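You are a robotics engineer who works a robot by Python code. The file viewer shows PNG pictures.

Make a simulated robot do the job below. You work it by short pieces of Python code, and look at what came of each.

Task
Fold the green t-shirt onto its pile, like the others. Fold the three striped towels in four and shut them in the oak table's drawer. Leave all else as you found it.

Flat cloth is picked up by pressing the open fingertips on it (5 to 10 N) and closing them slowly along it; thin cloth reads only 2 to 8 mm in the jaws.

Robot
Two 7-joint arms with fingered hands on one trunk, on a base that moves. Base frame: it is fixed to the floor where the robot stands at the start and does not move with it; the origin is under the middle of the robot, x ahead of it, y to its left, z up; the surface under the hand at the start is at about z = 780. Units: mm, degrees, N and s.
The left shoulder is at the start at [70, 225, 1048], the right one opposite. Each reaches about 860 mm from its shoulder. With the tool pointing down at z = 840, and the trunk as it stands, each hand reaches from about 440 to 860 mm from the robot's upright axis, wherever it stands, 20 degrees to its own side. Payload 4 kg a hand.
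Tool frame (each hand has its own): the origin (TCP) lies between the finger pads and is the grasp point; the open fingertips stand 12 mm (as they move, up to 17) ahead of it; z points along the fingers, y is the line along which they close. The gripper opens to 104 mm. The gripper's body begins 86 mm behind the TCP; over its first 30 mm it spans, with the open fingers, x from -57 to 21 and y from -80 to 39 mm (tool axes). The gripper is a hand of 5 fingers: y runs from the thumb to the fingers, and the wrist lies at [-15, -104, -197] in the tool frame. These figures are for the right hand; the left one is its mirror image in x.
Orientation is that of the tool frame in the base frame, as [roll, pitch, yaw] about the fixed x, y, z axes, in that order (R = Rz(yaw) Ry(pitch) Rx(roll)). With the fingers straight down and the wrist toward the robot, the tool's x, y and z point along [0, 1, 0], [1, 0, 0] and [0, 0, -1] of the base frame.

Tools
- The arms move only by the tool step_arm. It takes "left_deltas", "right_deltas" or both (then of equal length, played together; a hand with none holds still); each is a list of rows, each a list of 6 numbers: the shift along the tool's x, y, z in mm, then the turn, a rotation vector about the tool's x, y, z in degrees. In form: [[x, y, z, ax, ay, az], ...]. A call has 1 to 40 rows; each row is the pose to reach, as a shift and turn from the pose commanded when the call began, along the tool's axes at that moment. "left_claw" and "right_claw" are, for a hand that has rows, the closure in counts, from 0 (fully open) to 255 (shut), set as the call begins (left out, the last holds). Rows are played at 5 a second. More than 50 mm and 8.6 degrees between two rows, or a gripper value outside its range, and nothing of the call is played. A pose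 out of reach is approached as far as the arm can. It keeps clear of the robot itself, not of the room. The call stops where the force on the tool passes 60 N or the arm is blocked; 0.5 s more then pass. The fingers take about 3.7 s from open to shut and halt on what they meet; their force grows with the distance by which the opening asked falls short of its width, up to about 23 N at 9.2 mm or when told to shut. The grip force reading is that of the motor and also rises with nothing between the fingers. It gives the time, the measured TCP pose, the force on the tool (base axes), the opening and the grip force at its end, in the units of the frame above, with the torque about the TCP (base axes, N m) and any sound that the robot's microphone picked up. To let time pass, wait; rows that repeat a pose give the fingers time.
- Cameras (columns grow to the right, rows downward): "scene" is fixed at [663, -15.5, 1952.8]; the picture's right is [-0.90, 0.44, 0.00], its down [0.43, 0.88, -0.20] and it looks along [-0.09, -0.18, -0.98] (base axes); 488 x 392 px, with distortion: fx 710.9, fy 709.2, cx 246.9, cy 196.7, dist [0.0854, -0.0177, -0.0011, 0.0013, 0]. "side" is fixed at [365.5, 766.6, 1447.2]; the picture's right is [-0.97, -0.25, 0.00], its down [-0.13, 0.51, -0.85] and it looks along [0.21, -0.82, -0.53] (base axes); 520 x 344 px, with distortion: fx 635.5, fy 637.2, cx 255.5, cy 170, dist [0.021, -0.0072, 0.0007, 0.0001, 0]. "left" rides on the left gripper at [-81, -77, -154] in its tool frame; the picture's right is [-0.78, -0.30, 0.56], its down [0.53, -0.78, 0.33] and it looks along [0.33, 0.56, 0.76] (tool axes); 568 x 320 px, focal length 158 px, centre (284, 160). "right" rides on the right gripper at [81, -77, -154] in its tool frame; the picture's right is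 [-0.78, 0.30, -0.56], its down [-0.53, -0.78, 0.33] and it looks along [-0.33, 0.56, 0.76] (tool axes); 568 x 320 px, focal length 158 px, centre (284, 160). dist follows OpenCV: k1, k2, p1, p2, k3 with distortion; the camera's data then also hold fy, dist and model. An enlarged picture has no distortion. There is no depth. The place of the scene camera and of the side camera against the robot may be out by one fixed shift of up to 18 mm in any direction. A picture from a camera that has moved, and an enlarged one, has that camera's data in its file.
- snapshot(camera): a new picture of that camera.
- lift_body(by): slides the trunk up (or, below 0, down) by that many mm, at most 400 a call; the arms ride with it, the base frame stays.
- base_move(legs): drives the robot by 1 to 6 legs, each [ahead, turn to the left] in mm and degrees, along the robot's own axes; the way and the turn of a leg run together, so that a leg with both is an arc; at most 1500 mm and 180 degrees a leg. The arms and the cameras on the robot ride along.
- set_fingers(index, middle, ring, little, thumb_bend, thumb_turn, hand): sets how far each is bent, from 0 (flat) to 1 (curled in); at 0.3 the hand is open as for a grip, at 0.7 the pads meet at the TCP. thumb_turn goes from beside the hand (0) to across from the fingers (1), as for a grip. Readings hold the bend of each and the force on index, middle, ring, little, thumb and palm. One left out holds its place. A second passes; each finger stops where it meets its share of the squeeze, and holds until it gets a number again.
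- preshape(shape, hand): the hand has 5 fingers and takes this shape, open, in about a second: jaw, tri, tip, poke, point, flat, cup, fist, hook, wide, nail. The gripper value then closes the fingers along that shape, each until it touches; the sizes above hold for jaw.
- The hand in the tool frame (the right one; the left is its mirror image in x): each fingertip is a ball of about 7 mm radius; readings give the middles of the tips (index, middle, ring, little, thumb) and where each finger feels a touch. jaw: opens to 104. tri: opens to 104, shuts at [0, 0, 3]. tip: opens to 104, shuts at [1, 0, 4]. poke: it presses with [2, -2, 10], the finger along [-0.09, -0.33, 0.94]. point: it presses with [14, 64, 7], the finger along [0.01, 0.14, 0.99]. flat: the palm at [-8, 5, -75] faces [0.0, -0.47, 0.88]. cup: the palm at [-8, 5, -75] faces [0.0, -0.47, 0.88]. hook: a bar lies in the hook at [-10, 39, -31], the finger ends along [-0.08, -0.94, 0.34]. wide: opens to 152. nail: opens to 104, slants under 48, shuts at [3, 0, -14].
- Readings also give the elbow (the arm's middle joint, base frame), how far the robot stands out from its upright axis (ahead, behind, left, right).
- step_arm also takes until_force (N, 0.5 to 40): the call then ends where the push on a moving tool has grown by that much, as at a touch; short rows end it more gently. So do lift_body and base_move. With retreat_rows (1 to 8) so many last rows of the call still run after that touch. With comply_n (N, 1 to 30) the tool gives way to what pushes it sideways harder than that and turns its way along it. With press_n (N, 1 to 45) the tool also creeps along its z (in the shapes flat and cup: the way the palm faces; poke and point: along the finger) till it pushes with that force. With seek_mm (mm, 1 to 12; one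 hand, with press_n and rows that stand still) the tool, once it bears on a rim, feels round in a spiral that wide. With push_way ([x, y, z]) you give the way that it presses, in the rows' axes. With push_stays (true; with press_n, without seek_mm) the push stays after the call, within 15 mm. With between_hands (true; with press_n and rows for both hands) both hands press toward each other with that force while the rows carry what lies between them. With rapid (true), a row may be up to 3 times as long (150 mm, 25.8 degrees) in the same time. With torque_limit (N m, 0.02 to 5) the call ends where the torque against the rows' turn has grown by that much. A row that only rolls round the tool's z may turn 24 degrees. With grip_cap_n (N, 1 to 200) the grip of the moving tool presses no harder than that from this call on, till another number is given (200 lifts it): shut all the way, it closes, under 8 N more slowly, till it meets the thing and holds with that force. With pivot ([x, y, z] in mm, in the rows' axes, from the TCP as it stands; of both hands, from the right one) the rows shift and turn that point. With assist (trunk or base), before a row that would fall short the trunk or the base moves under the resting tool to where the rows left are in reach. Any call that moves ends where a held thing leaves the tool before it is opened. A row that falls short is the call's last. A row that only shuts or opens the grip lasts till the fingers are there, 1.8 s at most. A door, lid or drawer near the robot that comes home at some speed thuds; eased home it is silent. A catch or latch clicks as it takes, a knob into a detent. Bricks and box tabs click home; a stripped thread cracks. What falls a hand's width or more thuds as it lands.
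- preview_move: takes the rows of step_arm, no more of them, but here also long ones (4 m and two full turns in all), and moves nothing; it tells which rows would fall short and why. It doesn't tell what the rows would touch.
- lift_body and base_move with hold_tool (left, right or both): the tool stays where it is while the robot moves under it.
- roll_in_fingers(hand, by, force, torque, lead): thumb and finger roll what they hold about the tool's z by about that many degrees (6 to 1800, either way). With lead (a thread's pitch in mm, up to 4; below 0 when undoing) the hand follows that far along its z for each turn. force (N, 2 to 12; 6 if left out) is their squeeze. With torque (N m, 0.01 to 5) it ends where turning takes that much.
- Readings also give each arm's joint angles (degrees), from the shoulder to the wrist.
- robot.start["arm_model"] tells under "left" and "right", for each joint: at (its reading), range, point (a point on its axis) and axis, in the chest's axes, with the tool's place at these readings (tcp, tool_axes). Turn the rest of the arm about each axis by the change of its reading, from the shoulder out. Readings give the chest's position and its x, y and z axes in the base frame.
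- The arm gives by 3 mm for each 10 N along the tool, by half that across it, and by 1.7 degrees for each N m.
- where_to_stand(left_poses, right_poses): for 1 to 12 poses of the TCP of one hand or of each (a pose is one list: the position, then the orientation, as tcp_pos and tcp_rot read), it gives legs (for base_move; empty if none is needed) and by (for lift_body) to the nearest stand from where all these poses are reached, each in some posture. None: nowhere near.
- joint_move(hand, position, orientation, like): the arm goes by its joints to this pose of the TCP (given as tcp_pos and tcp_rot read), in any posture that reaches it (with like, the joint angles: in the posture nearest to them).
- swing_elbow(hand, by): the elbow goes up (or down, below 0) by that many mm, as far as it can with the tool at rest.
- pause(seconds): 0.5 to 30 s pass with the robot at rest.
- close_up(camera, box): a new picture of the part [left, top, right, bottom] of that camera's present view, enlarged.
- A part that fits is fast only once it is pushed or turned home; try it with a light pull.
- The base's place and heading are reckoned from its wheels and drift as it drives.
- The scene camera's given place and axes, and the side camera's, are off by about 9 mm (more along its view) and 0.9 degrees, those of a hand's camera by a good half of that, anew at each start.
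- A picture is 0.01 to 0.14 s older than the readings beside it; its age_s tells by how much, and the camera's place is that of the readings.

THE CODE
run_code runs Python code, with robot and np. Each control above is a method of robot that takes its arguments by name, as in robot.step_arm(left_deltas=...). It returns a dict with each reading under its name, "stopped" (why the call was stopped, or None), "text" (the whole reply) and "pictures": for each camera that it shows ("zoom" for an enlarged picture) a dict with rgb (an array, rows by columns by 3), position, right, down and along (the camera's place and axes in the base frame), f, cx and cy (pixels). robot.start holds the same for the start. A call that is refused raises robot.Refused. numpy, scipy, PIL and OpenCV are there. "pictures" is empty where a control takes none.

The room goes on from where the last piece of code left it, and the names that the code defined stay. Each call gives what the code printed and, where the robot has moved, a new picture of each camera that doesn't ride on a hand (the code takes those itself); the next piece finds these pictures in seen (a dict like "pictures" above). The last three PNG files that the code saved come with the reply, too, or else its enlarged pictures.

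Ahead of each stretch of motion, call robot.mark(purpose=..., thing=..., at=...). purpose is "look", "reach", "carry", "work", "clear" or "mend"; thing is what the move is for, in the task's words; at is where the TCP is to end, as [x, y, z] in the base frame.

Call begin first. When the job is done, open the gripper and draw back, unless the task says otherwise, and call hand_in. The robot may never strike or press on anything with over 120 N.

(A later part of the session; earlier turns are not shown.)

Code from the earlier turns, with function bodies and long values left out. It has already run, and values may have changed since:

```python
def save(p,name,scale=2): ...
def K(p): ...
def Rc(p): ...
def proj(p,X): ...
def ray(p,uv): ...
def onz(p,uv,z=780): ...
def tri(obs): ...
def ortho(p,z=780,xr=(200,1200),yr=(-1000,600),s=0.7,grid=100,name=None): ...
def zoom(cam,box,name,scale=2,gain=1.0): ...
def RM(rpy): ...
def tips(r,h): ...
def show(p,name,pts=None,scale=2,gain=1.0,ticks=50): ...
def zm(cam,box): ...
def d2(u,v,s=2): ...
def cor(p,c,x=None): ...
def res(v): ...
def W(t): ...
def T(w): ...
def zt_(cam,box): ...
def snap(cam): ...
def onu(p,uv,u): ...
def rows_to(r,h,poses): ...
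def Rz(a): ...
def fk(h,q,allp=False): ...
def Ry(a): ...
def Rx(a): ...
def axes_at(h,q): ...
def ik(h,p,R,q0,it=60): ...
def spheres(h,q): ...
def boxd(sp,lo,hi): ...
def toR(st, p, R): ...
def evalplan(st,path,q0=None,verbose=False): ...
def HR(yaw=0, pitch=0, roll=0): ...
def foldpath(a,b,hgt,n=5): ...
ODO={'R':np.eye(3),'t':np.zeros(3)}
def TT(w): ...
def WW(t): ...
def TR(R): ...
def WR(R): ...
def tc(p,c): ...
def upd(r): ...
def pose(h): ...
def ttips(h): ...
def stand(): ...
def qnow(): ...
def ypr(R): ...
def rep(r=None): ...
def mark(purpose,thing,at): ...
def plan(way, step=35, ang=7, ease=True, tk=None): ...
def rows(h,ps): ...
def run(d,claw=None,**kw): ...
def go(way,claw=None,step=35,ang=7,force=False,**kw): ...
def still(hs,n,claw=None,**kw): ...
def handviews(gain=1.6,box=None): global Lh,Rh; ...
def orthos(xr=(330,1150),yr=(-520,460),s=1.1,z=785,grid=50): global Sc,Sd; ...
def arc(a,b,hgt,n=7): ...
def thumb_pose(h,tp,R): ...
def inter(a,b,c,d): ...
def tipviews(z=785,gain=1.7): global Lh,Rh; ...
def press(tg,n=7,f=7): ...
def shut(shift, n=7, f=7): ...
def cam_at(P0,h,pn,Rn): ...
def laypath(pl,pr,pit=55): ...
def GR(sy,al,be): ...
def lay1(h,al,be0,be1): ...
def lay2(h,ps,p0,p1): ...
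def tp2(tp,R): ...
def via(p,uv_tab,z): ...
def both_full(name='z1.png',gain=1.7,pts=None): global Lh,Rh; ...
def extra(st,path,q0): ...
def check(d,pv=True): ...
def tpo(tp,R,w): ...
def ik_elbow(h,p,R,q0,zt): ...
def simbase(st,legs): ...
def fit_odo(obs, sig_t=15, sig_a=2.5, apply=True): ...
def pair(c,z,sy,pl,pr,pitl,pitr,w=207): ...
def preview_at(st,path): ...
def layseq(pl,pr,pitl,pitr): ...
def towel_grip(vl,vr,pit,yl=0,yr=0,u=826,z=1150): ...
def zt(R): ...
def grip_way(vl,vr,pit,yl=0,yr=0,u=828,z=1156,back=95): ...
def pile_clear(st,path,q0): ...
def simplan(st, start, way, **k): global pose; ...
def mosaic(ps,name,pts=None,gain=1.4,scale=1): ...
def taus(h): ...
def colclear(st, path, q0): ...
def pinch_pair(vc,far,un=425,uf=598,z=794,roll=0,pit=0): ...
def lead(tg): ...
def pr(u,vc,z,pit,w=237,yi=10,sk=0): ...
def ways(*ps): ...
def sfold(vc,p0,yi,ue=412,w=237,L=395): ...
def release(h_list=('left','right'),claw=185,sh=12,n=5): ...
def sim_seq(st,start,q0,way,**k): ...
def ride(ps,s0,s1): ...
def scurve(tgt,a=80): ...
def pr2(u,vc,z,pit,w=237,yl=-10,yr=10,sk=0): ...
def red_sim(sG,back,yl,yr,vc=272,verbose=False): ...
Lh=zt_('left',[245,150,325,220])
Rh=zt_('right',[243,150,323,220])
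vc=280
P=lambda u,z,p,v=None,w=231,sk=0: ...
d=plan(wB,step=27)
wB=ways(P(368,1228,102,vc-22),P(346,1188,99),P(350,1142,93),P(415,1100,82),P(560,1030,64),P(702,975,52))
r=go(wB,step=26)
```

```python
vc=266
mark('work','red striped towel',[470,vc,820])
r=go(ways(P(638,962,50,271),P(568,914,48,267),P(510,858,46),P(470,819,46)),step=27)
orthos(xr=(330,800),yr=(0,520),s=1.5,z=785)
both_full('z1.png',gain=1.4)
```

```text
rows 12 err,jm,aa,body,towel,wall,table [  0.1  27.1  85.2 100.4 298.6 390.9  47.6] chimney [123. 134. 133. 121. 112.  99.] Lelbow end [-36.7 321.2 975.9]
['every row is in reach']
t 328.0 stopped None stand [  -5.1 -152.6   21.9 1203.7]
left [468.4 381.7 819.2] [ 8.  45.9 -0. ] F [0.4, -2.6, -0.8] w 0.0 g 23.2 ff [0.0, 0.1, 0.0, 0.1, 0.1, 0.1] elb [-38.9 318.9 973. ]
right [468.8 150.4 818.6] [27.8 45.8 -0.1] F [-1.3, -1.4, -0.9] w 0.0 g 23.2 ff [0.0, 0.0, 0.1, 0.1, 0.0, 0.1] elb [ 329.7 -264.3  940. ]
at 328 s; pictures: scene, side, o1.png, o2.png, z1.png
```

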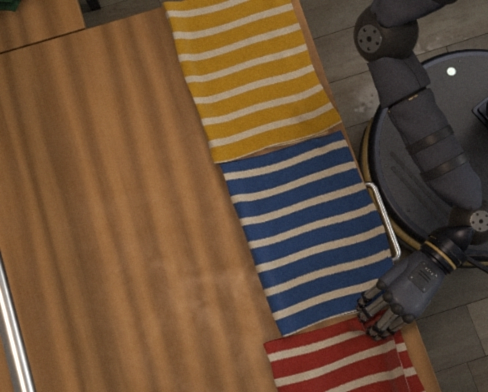

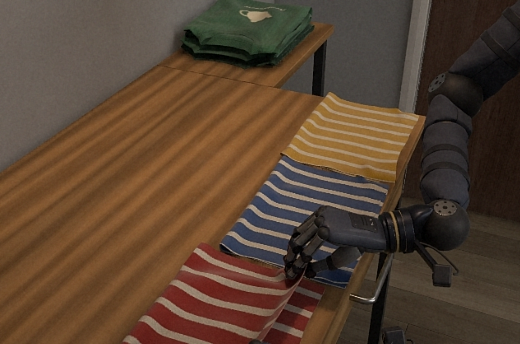

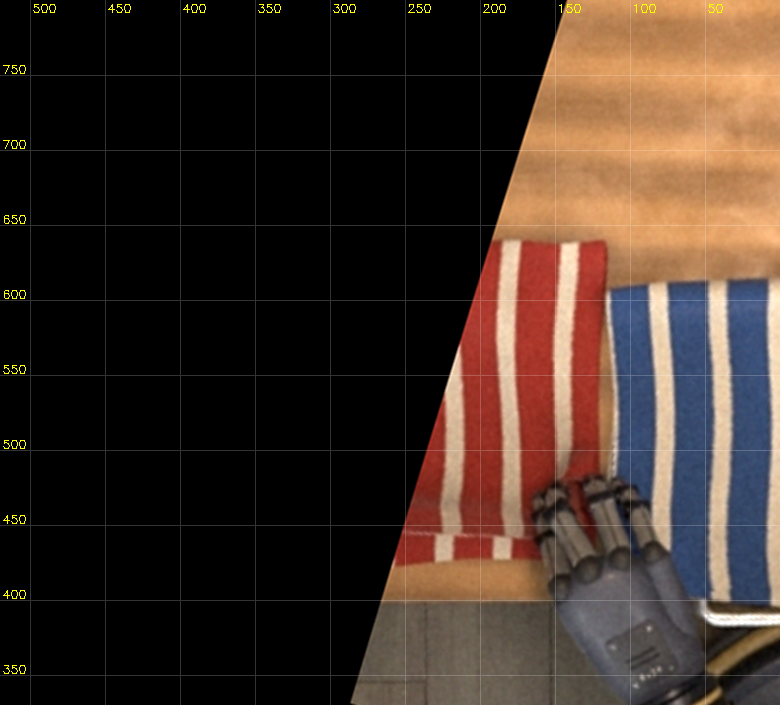

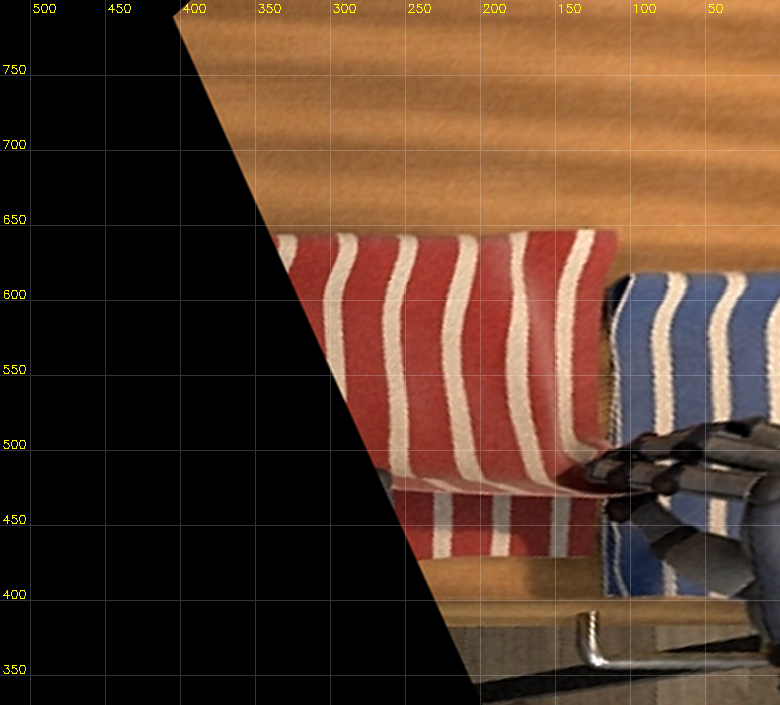

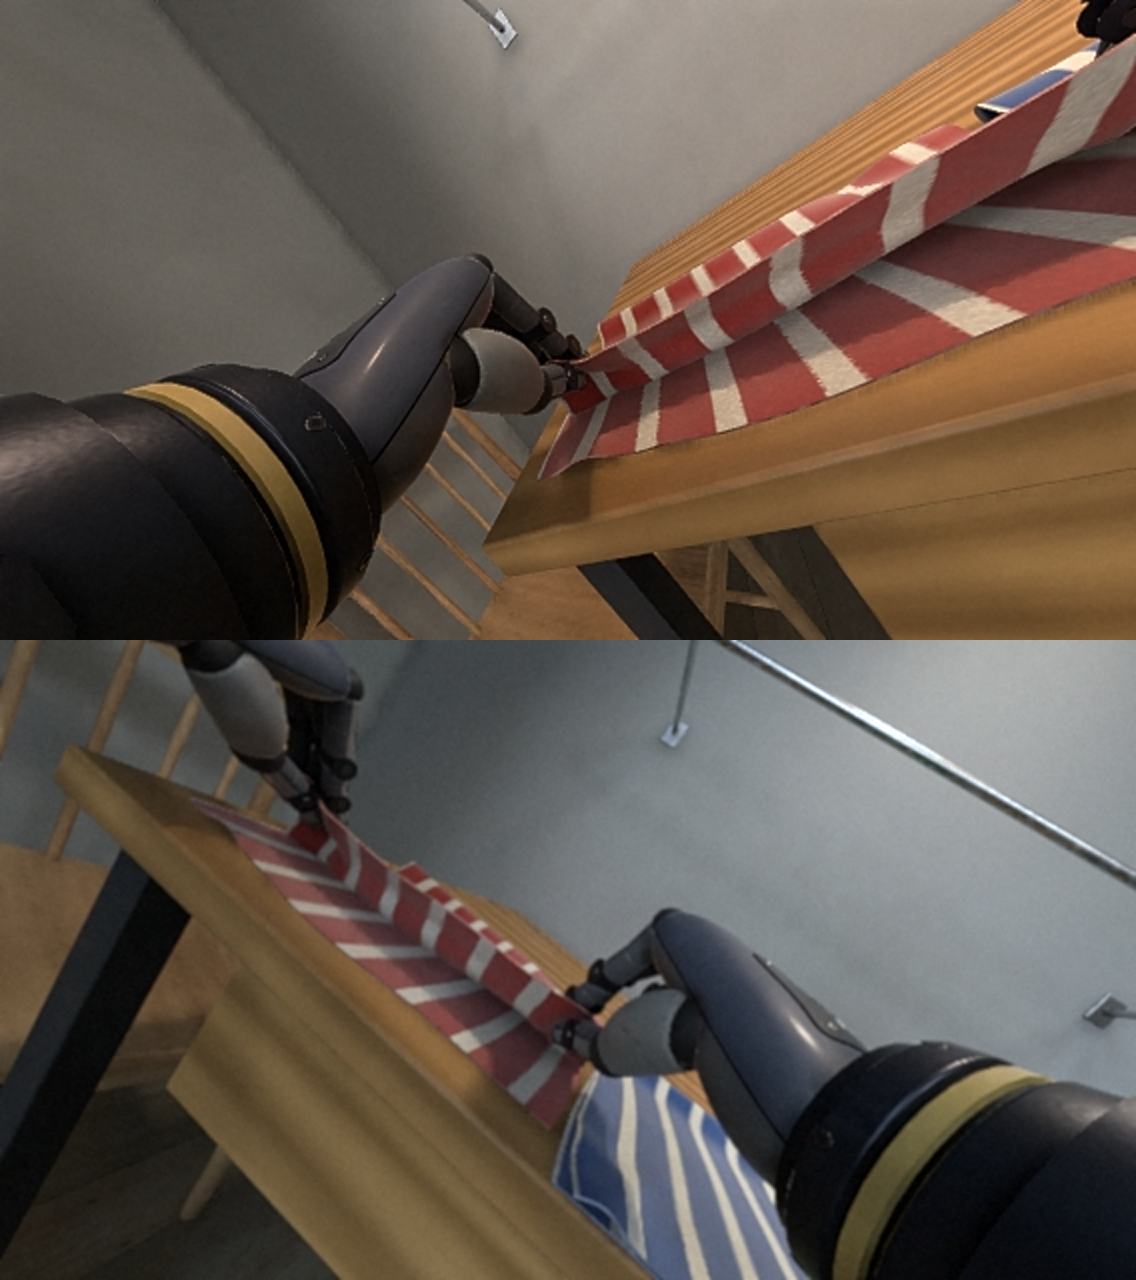

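```python
for px in((538,479),(645,449),(735,430),(845,393),(990,333)): print('L',onz(Lh,d2(*px),783))
for px in((190,160),(300,272),(412,364),(556,490)): print('R',onz(Rh,d2(*px),783))
print('corner tri',tri([(Lh,d2(538,479)),(Rh,d2(190,160))]),'table corner',tri([(Lh,d2(484,545)),(Rh,d2(72,106))]), onz(Lh,d2(484,545),781),onz(Rh,d2(72,106),781))
print('held edge',tri([(Lh,d2(785,246)),(Rh,d2(437,275))]),tri([(Lh,d2(700,298)),(Rh,d2(393,243))]),tri([(Lh,d2(915,166)),(Rh,d2(487,313))]))
```

```text
L [436.5 423.  783. ]
L [430.  348.9 783. ]
L [423.1 308.  783. ]
L [423.2 271.3 783. ]
L [427.8 233.2 783. ]
R [430.9 416.3 783. ]
R [421.7 298.6 783. ]
R [428.2 219.9 783. ]
R [430.7 123.5 783. ]
corner tri (array([436.3, 424. , 781.4]), [1.422931146132829, 1.42293114613292]) table corner (array([401.4, 447.3, 780.2]), [1.787498476271555, 1.7874984762716437]) [403.  447.3 781. ] [397.7 442.  781. ]
held edge (array([464.9, 258.2, 820.5]), [3.221065803966533, 3.221065803966643]) (array([465.4, 296.6, 818.3]), [3.5508356978932425, 3.55083569789308]) (array([462.2, 215.7, 823.3]), [3.3723773119494322, 3.3723773119494935])
at 328 s; pictures: none, as the robot has not moved
```

```python
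vc=270
mark('work','red striped towel',[440,vc,806])
r=go(ways(P(440,806,47)),step=14)
mark('clear','red striped towel',[375,vc,830])
r=release()
r=go(ways(P(412,815,47,vc-4,236),P(372,832,50,vc-12,242)),step=20)
orthos(xr=(330,800),yr=(0,520),s=1.5,z=785)
both_full('z1.png',gain=1.4)
```

```text
rows 3 err,jm,aa,body,towel,wall,table [  0.   25.   85.   93.6 554.7 611.7  41. ] chimney [93. 91. 89.] Lelbow end [-58.8 326.4 983.6]
['every row is in reach']
t 329.3 stopped None stand [  -5.2 -152.5   21.9 1203. ]
left [440.6 386.  806.7] [ 8.  47.1  0. ] F [-0.4, -1.5, 0.3] w 0.0 g 22.6 ff [0.0, 0.0, 0.1, 0.0, 0.0, 0.0] elb [-58.5 326.7 983. ]
right [440.2 154.3 806.4] [28.  46.9  0. ] F [-2.7, -2.3, -3.2] w 0.0 g 22.6 ff [0.0, 0.0, 0.1, 0.0, 0.0, 0.1] elb [ 317.4 -257.3  933. ]
t 331.5 stopped None stand [  -5.3 -152.5   21.9 1203. ]
left [449.1 387.  814.7] [ 8.  47.1  0. ] F [0.1, -1.4, 0.7] w 29.6 g 0.0 ff [0.0, 0.1, 0.0, 0.0, 0.1, 0.0] elb [-54.2 325.4 982. ]
right [447.3 158.1 814.3] [28.1 46.9  0.1] F [-4.1, -4.7, -3.1] w 28.6 g 0.2 ff [0.1, 0.0, 0.0, 0.0, 0.0, 0.0] elb [ 321.2 -255.6  936. ]
rows 5 err,jm,aa,body,towel,wall,table [  0.   25.3  86.6  91.1 573.4 638.   51.2] chimney [88. 85. 83. 80. 77.] Lelbow end [-126.5  329.2 1008.1]
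['every row is in reach']
t 333.0 stopped None stand [  -5.5 -152.6   21.9 1204.1]
left [371.3 379.2 832.6] [ 8.2 50.   0.1] F [0.7, -0.5, 0.5] w 29.6 g 0.0 ff [0.0, 0.1, 0.0, 0.1, 0.0, 0.1] elb [-126.2  331.4 1012. ]
right [372.  136.6 832.6] [27.8 50.4 -0.2] F [-2.9, -2.8, -2.6] w 28.6 g 0.0 ff [0.0, 0.0, 0.0, 0.0, 0.0, 0.0] elb [ 295.6 -266.1  919. ]
at 333 s; pictures: scene, side, o1.png, o2.png, z1.png
```

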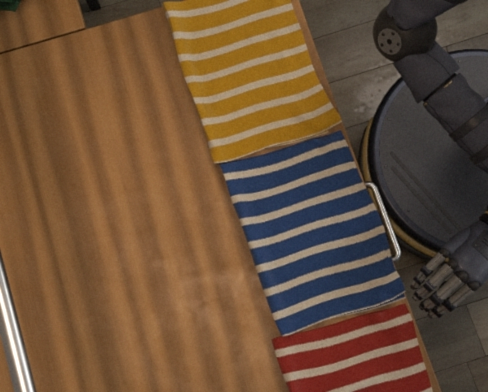

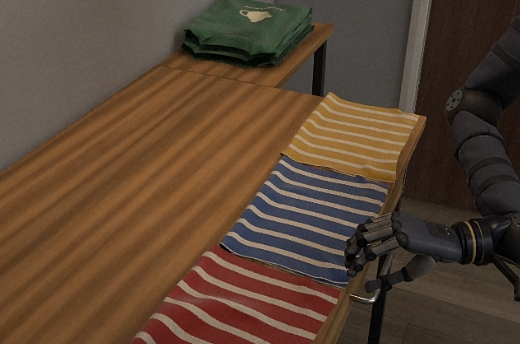

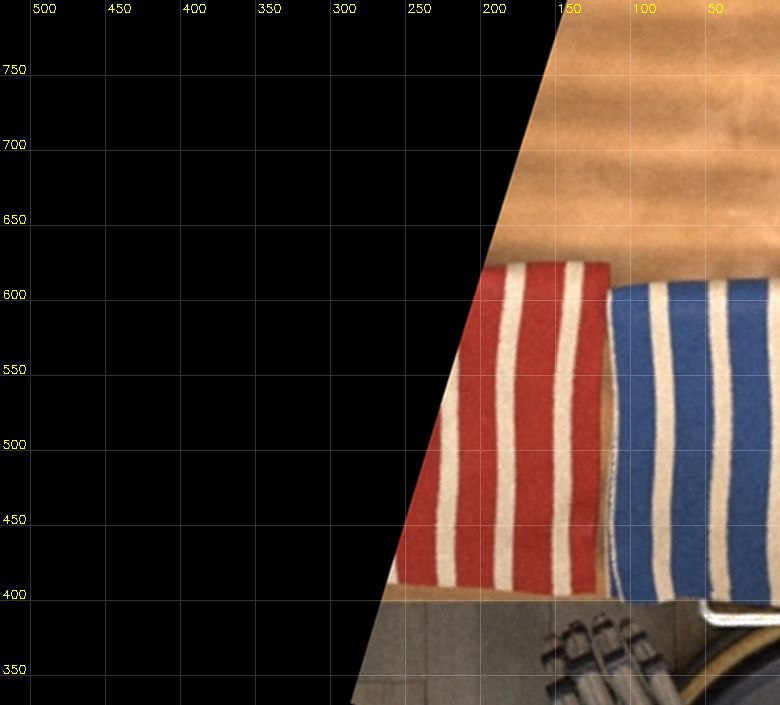

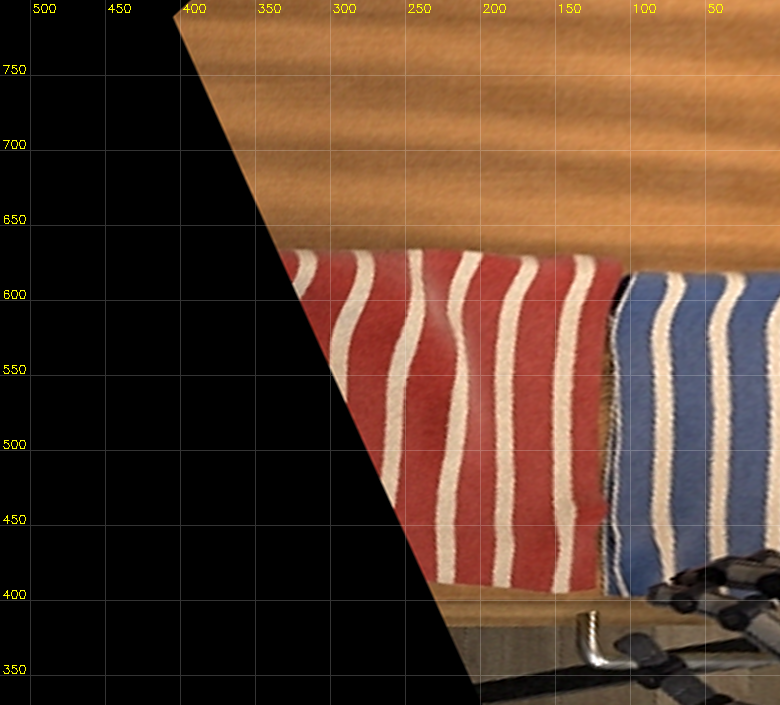

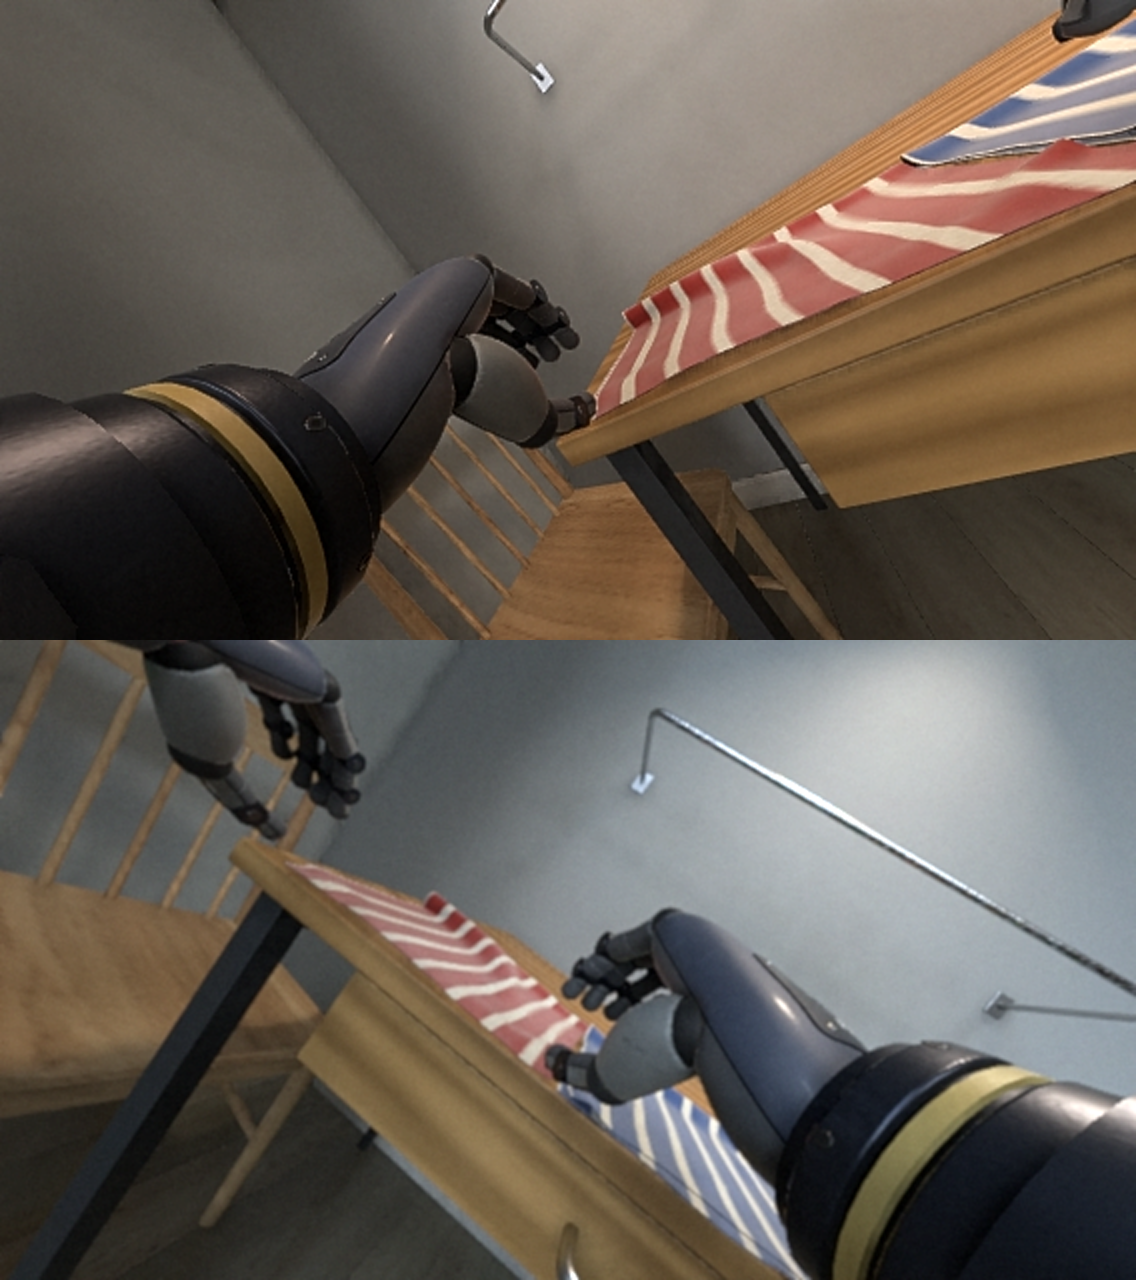

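```python
A=zt_('scene',[290,0,488,160])
for px in((745,205),(875,522),(797,248),(865,422),(912,482)): print(px,onz(A,d2(*px),275)[:2]-[40.3,-347.7])
s0=stand(); cur={h:pose(h) for h in('left','right')}
o=simbase(s0,[[-115,-21.9]]); sP=(*o[-1],s0[3])
def LR(l,r): return {'left':(np.array(l[0],float),l[1]),'right':(np.array(r[0],float),r[1])}
for pit,yw in((65,-12),(55,-12),(65,-20)):
    RH=HR(yw,pit); park=([340,-290,960],HR(60,15))
    pre=ride(LR(([300,5,745],RH),park),sP,s0)
    mid=LR(([335,290,815],HR(8,55)),([390,30,900],HR(50,35)))
    e,ch,q,end,d=sim_seq(s0,cur,qnow(),ways(mid,pre)); print(pit,yw,'pre',e,ch,preview_at(s0,d))
    e,ch,q,end,d=sim_seq(sP,ride(end,s0,sP),q,ways(LR(([378,-5,709],RH),park),LR(([98,-5,709],RH),park))); print('  pull',e,ch,q['left'],preview_at(sP,d))
```

```text
(745, 205) [-49.4 -91.6]
(875, 522) [-52.5  84.5]
(797, 248) [-66.3 -62.1]
(865, 422) [-66.3  34.3]
(912, 482) [-77.4  70.6]
end [-117.7 -174.3   -0. ] leg clearance 265.143672058485
65 -12 pre [  0.   9. 110. 105. 368. 583. 100.] 90.0 ['every row is in reach']
  pull [  0.  20. 324.  20. 517. 538.  38.] 228.0 [-34.4  30.7 -44.9  81.5  38.7  76.5 -27.6] ['every row is in reach']
55 -12 pre [  0.   9. 110. 105. 368. 583. 100.] 90.0 ['every row is in reach']
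  pull [  0.  20. 317.  19. 517. 538.  29.] 208.0 [-38.9  34.5 -43.1  92.3  45.7  64.4 -33.8] ['every row is in reach']
65 -20 pre [  0.   9. 110. 105. 368. 583. 100.] 90.0 ['every row is in reach']
  pull [  0.  20. 329.  46. 517. 538.  34.] 205.0 [-31.9  35.5 -47.6  81.5  36.2  75.1 -23.4] ['every row is in reach']
at 333 s; pictures: scene, side, 600_zoom.png
```

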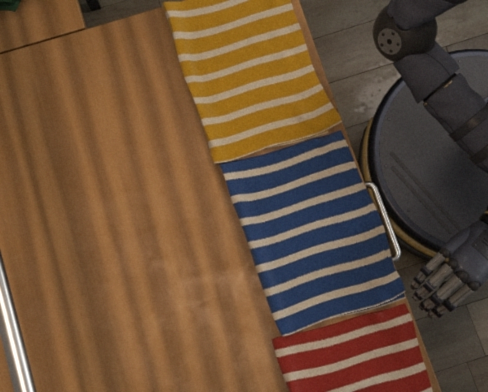

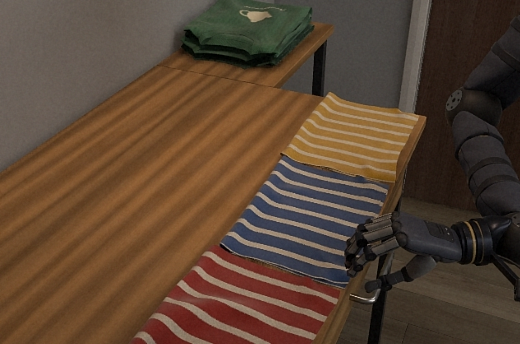

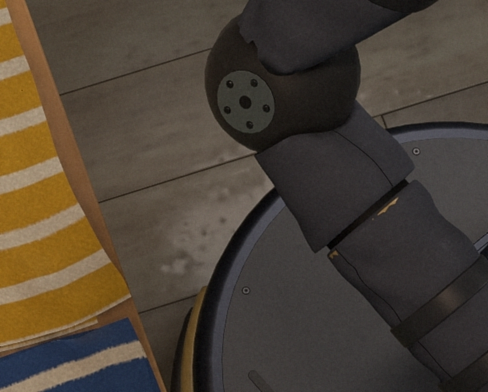

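```python
RH=HR(-15,63); park=([340,-290,960],HR(60,15))
pre=ride(LR(([296,12,746],RH),park),sP,s0)
mid=LR(([335,290,815],HR(8,55)),([390,30,900],HR(50,35)))
mark('reach',"the oak table's drawer",[378,-5,709])
r=go(ways(mid,pre),claw={'left':155,'right':150},step=38)
r=upd(robot.base_move(legs=[[-115,-21.9]])); rep(r)
both_full('z1.png',gain=1.4,pts=[(373,52,711),(373,-85,711),(402,-481,781),(402,447,781),(408,53,711),(408,-84,711)])
```

```text
rows 11 err,jm,aa,body,towel,wall,table [  0.    9.5 110.3 104.5 367.6 582.6  99.8] chimney [ 91. 106. 125. 142. 153. 164. 174. 185. 195. 205. 214.] Lelbow end [-152.7  221.4  933. ]
['every row is in reach']
t 335.7 stopped None stand [  -5.3 -153.1   21.9 1202.6]
left [309.2 173.9 746. ] [ 6.7 63.   0.1] F [-0.1, -1.0, -0.8] w 40.2 g 0.1 ff [0.1, 0.1, 0.1, 0.0, 0.0, 0.0] elb [-154.5  218.   931. ]
right [464.1 -88.9 959.8] [81.8 15.2  0.1] F [-3.9, -0.7, -2.0] w 41.4 g 0.1 ff [0.0, 0.0, 0.0, 0.0, 0.1, 0.0] elb [ 411.1 -526.3 1240. ]
t 337.4 stopped None stand [-115.4 -173.7   -1.  1202.6]
left [300.4   5.9 745.4] [-16.3  62.8  -0. ] F [0.3, -0.8, 0.3] w 40.2 g 0.0 ff [0.0, 0.0, 0.0, 0.0, 0.0, 0.0] elb [-110.3  226.6  932. ]
right [ 341.9 -296.4  958.8] [59.  14.9  0.3] F [-5.5, -0.5, -1.8] w 41.4 g 0.0 ff [0.1, 0.0, 0.0, 0.1, 0.0, 0.1] elb [ 123.7 -679.  1240. ]
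at 337 s; pictures: scene, side, z1.png
```

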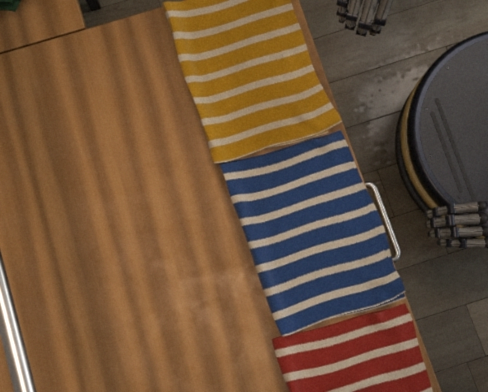

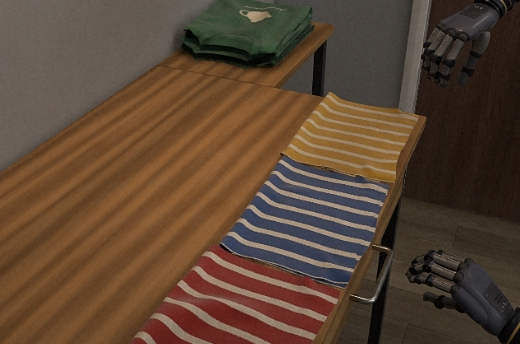

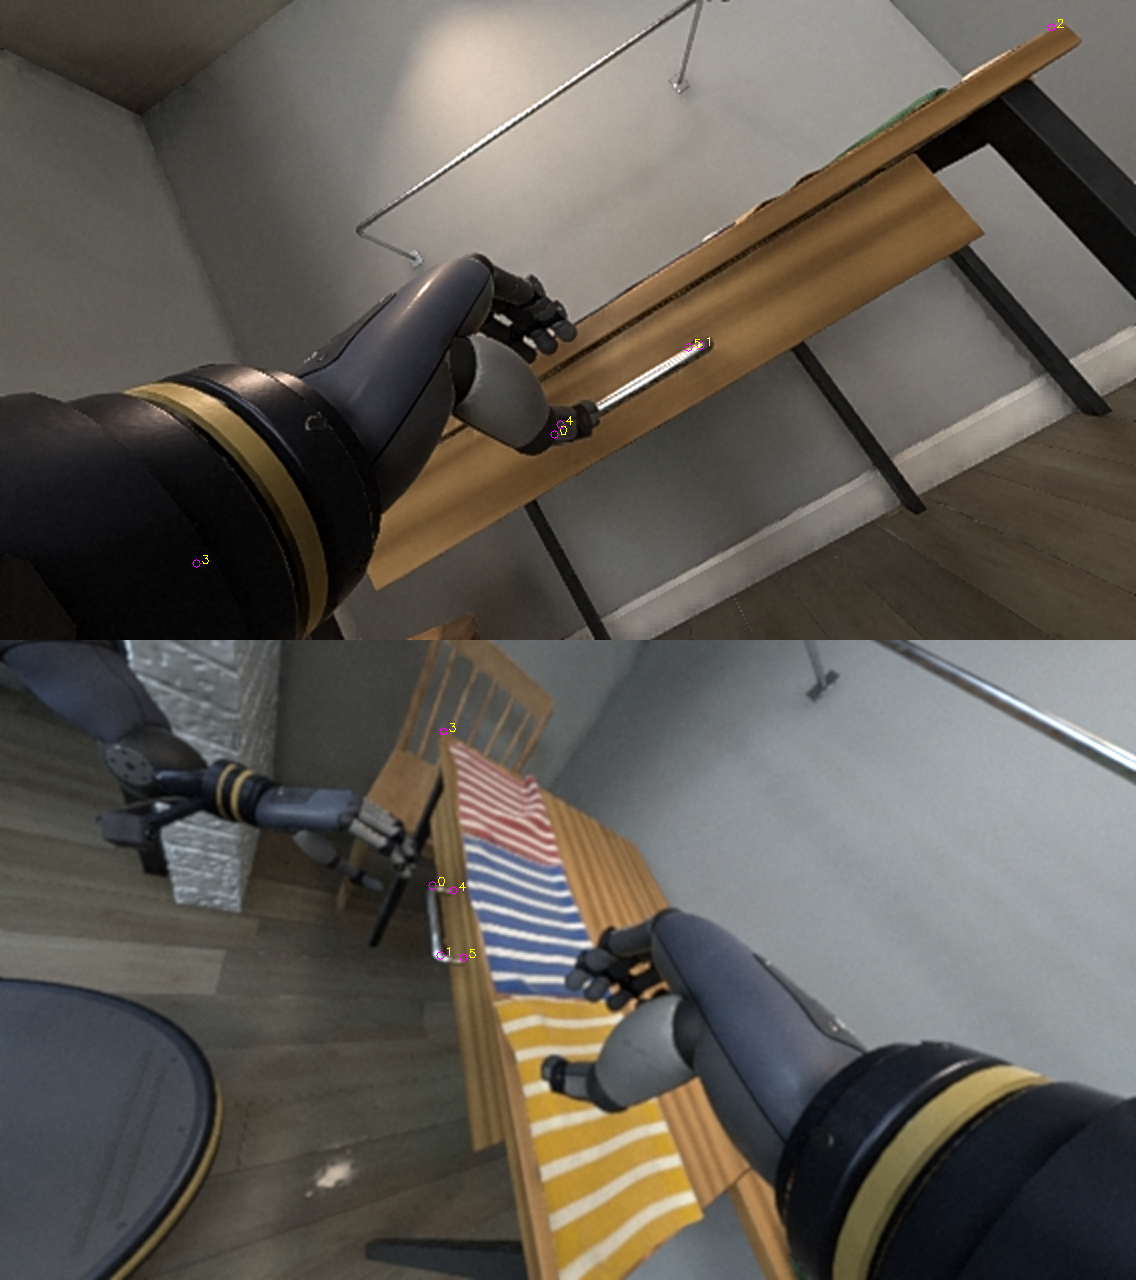

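```python
hp=[(373,40,711),(373,-73,711),(408,53,711),(408,-84,711)]
pts=np.vstack([hp,ttips('left')[[0,4]]])
A=zt_('scene',[340,160,488,280]); C=zt_('side',[330,225,490,335]); Lz=zt_('left',[250,140,380,230]); Rz_=zt_('right',[160,90,260,180])
show(A,'a.png',pts,gain=1.6); show(C,'b.png',pts,gain=1.8); mosaic([Lz,Rz_],'c.png',pts,gain=1.5)
```

```text
tile 568 320
at 337 s; pictures: a.png, b.png, c.png
```

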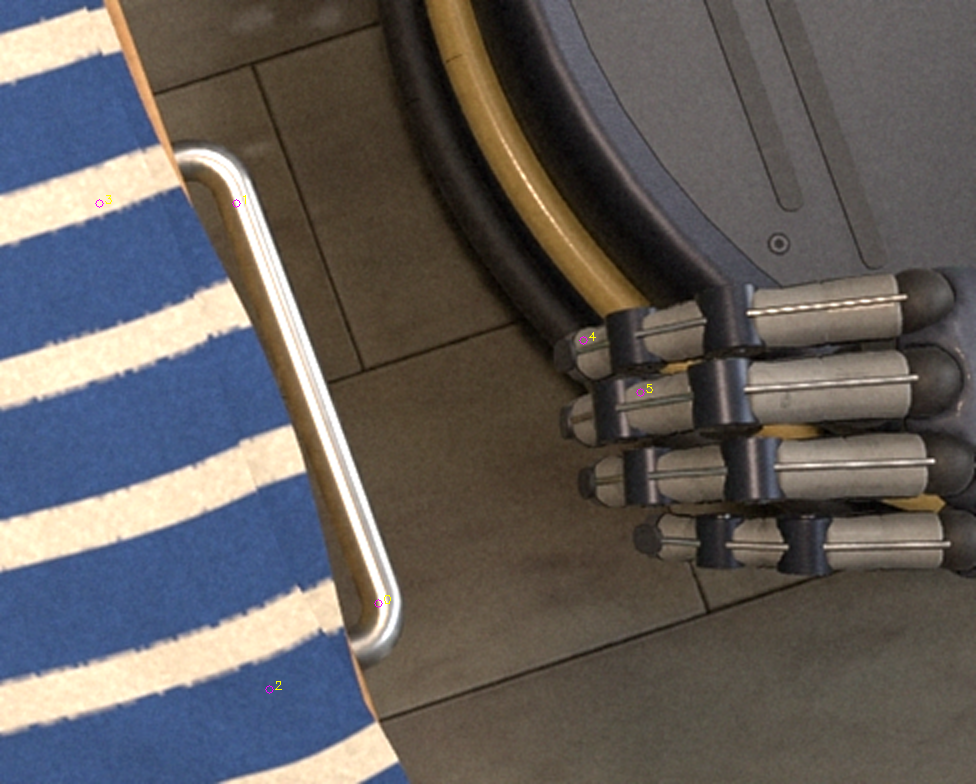

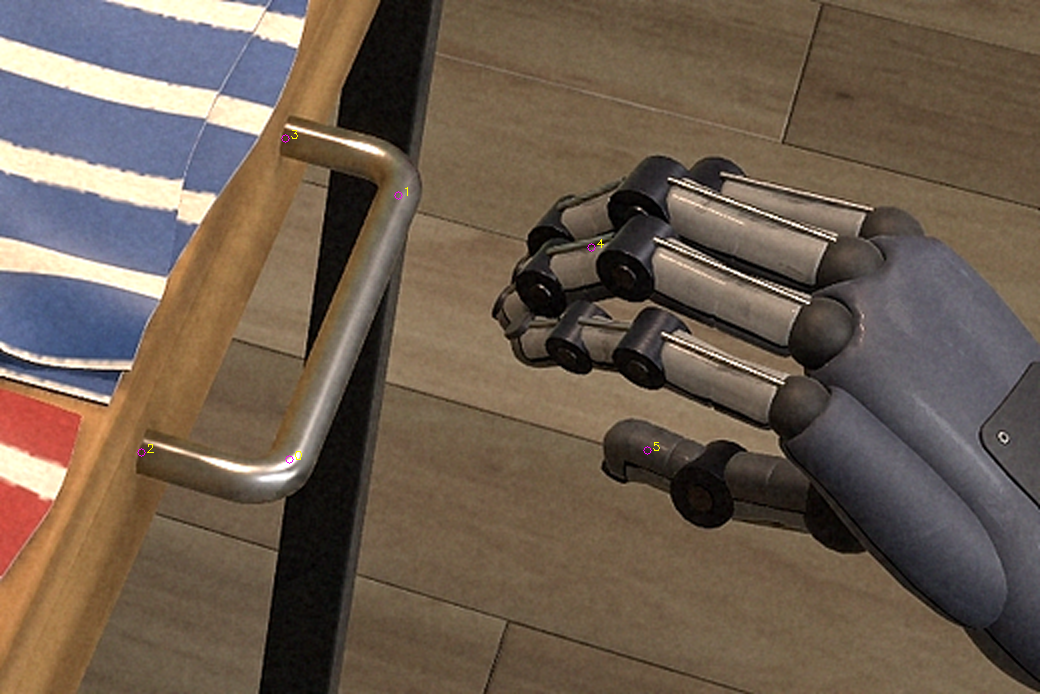

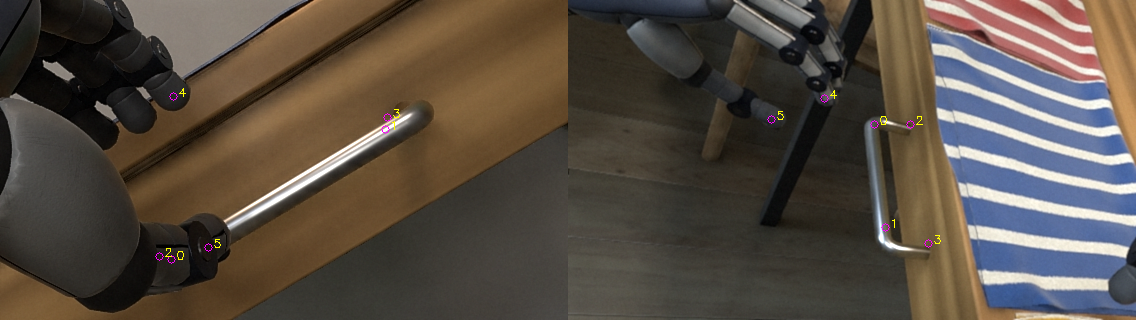

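```python
ODO['t']=ODO['t']+np.array([3,3,0.])
RH=HR(-11,63)
r=go({'left':[([335,0,731],RH),([376.5,-8,709.5],RH)]},step=20)
r=upd(robot.step_arm(left_deltas=[[0,0,0,0,0,0]],left_claw=255)); rep(r)
pts=np.vstack([hp,ttips('left')[[0,4]]])
C=zt_('side',[330,225,490,335]); Lz=zt_('left',[230,130,360,220]); Rz_=zt_('right',[160,90,260,180])
show(C,'b.png',gain=1.8); mosaic([Lz,Rz_],'c.png',gain=1.5)
```

```text
rows 5 err,jm,aa,body,towel,wall,table [  0.   20.5 323.1 155.4 513.  542.6  38.6] chimney [219. 236. 247. 255. 261.] Lelbow end [-52.2 173.9 895.2]
['every row is in reach']
t 339.0 stopped None stand [-113.9 -171.1   -1.  1202.6]
left [376.   -9.  710.2] [-11.2  63.1  -0. ] F [0.3, -2.1, -0.3] w 40.2 g 0.1 ff [0.0, 0.0, 0.0, 0.0, 0.0, 0.0] elb [-53.8 171.8 895. ]
right [ 343.7 -293.9  959.4] [59.  15.   0.2] F [-4.0, 0.8, 0.9] w 41.4 g 0.0 ff [0.0, 0.0, 0.0, 0.1, 0.1, 0.1] elb [ 125.7 -676.1 1240. ]
t 341.7 stopped None stand [-112.1 -171.    -1.  1202.5]
left [376.8  -8.6 709.1] [-11.4  62.8   0.1] F [2.1, -3.5, -0.9] w 4.0 g 23.4 ff [11.5, 5.7, 3.5, 0.2, 22.3, 0.1] elb [-54.  172.7 895. ]
right [ 345.  -294.   958.8] [59.  14.9  0.3] F [-3.8, 1.2, -0.3] w 41.4 g 0.0 ff [0.0, 0.0, 0.0, 0.0, 0.0, 0.1] elb [ 125.7 -676.1 1240. ]
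tile 568 320
at 342 s; pictures: scene, side, b.png, c.png
```

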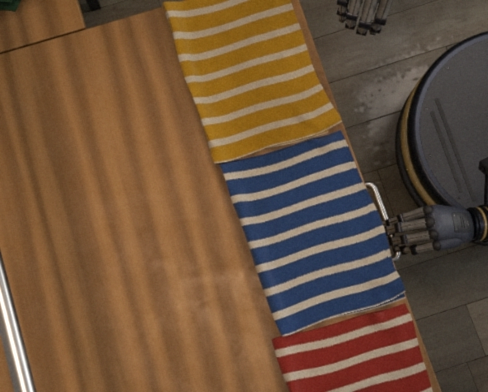

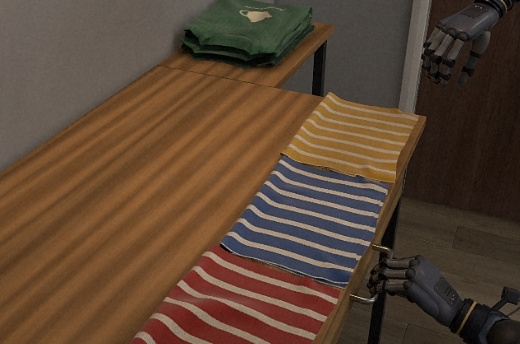

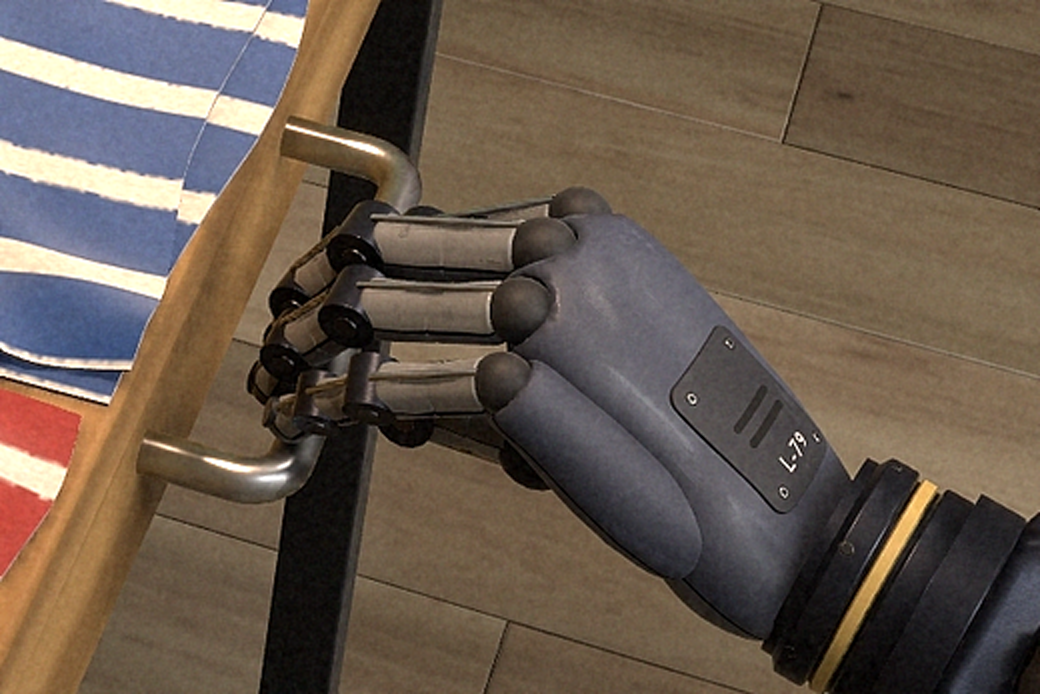

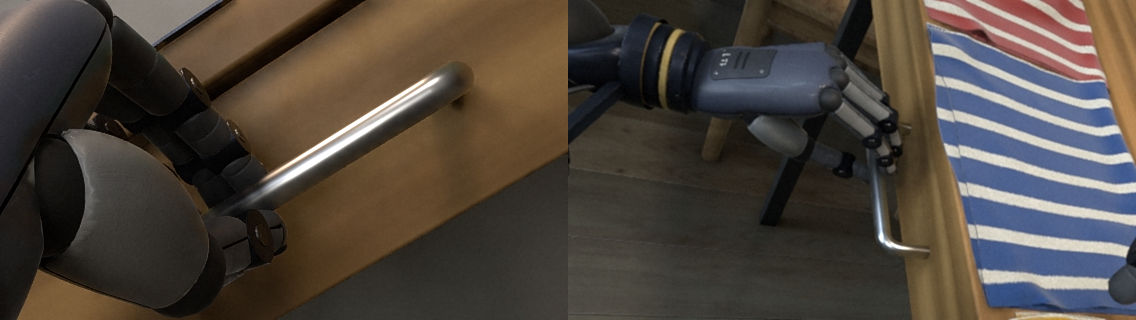

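```python
p0,R0=pose('left')
mark('work',"the oak table's drawer",p0+[-200,0,0])
ds=[3,7,13,22,35,52,72,94,116,138,158,175,189,200]
r=run({'left':[(p0+[-x,0,0],R0) for x in ds]},comply_n=10); rep(r)
both_full('z1.png',gain=1.4)
```

```text
t 344.9 stopped None stand [-112.1 -170.6   -1.  1202.6]
left [181.7  -8.5 709.1] [-11.2  63.    0.1] F [10.0, -1.9, -1.6] w 3.2 g 22.9 ff [12.4, 6.9, 3.5, 0.1, 21.5, 0.1] elb [-178.7  196.   939. ]
right [ 345.1 -293.7  958.7] [59.  14.9  0.3] F [-3.3, 0.1, 0.1] w 41.4 g 0.0 ff [0.1, 0.0, 0.0, 0.1, 0.1, 0.1] elb [ 125.7 -676.1 1240. ]
at 345 s; pictures: scene, side, z1.png
```

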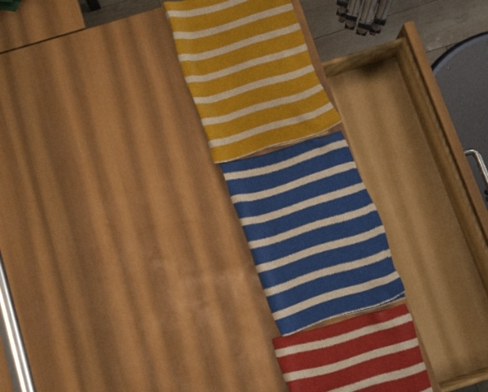

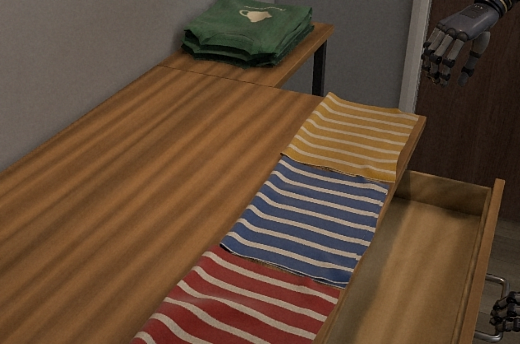

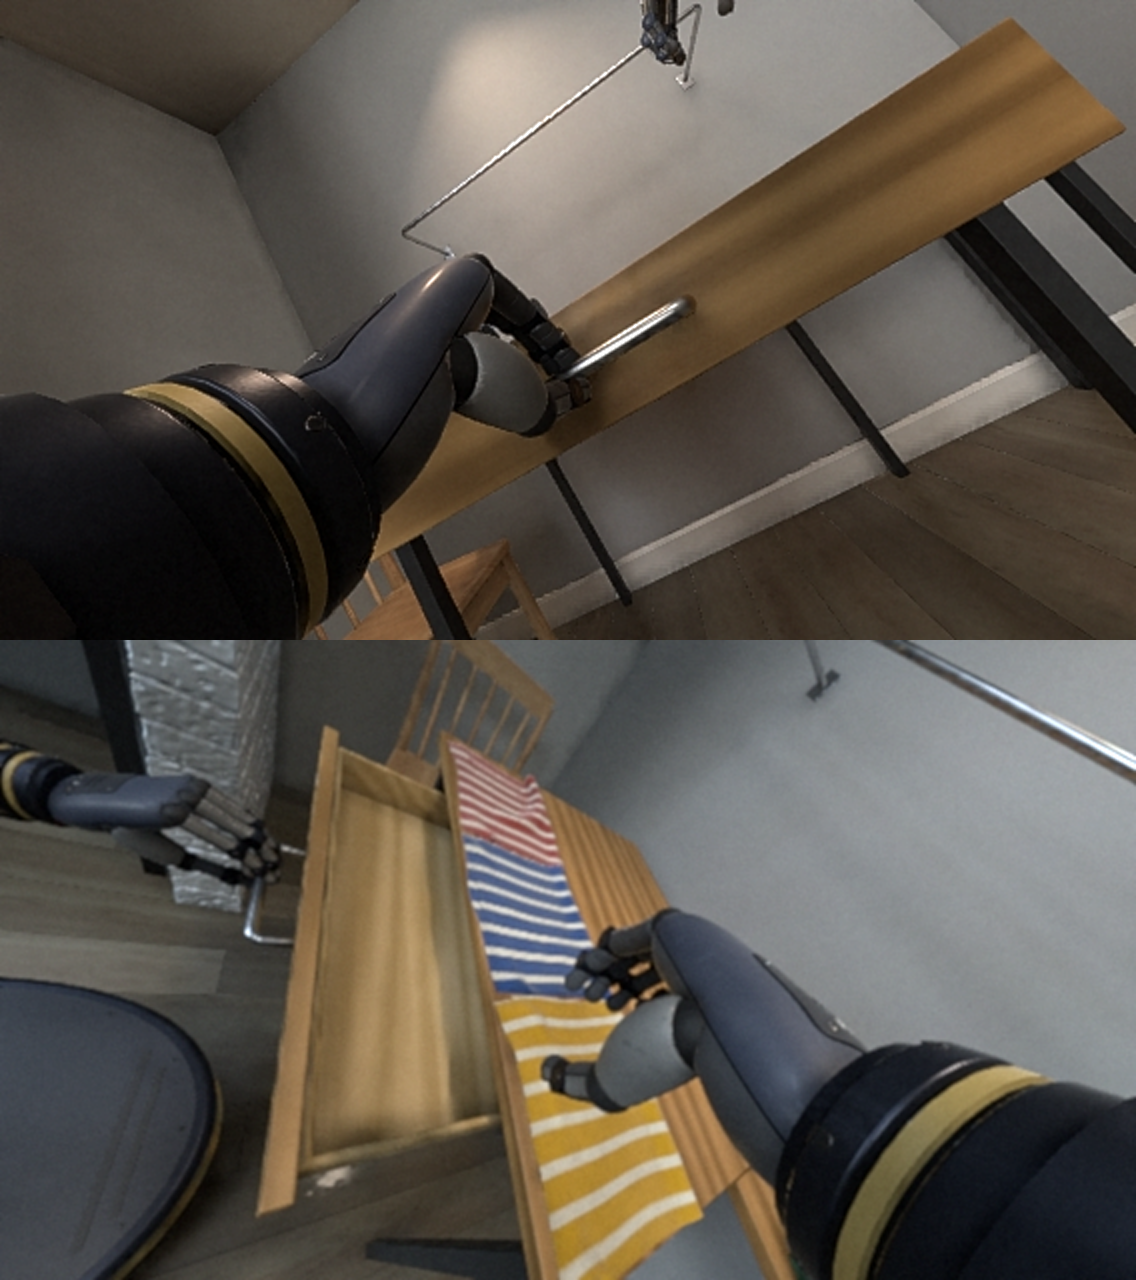

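```python
p0,R0=pose('left')
d={'left':[(p0+[-x,0,0],R0) for x in np.linspace(0,107,12)[1:]]}
assert check(d)
mark('work',"the oak table's drawer",p0+[-105,0,0])
r=run(d,until_force=14); rep(r)
orthos(xr=(50,700),yr=(-520,460),s=1.1,z=690)
both_full('z1.png',gain=1.4)
```

```text
rows 11 err,jm,aa,body,towel,wall,table [  0.   20.5 390.4  10.  513.  539.9 216.1] chimney [237. 236. 235. 234. 233. 232. 231. 230. 230. 229. 229.] Lelbow end [-209.6  206.4  964.9]
['every row is in reach']
t 349.7 stopped None stand [-112.  -170.7   -1.  1202.6]
left [ 75.2  -8.6 709.1] [-11.2  63.1   0.2] F [9.3, -0.7, 0.4] w 3.2 g 23.0 ff [12.7, 6.9, 3.6, 0.2, 21.3, 0.0] elb [-224.   194.4  967. ]
right [ 345.2 -293.6  958.7] [59.  14.9  0.3] F [-3.2, 0.1, 0.2] w 41.4 g 0.1 ff [0.0, 0.1, 0.1, 0.0, 0.1, 0.0] elb [ 125.7 -676.1 1240. ]
at 350 s; pictures: scene, side, o1.png, o2.png, z1.png
```

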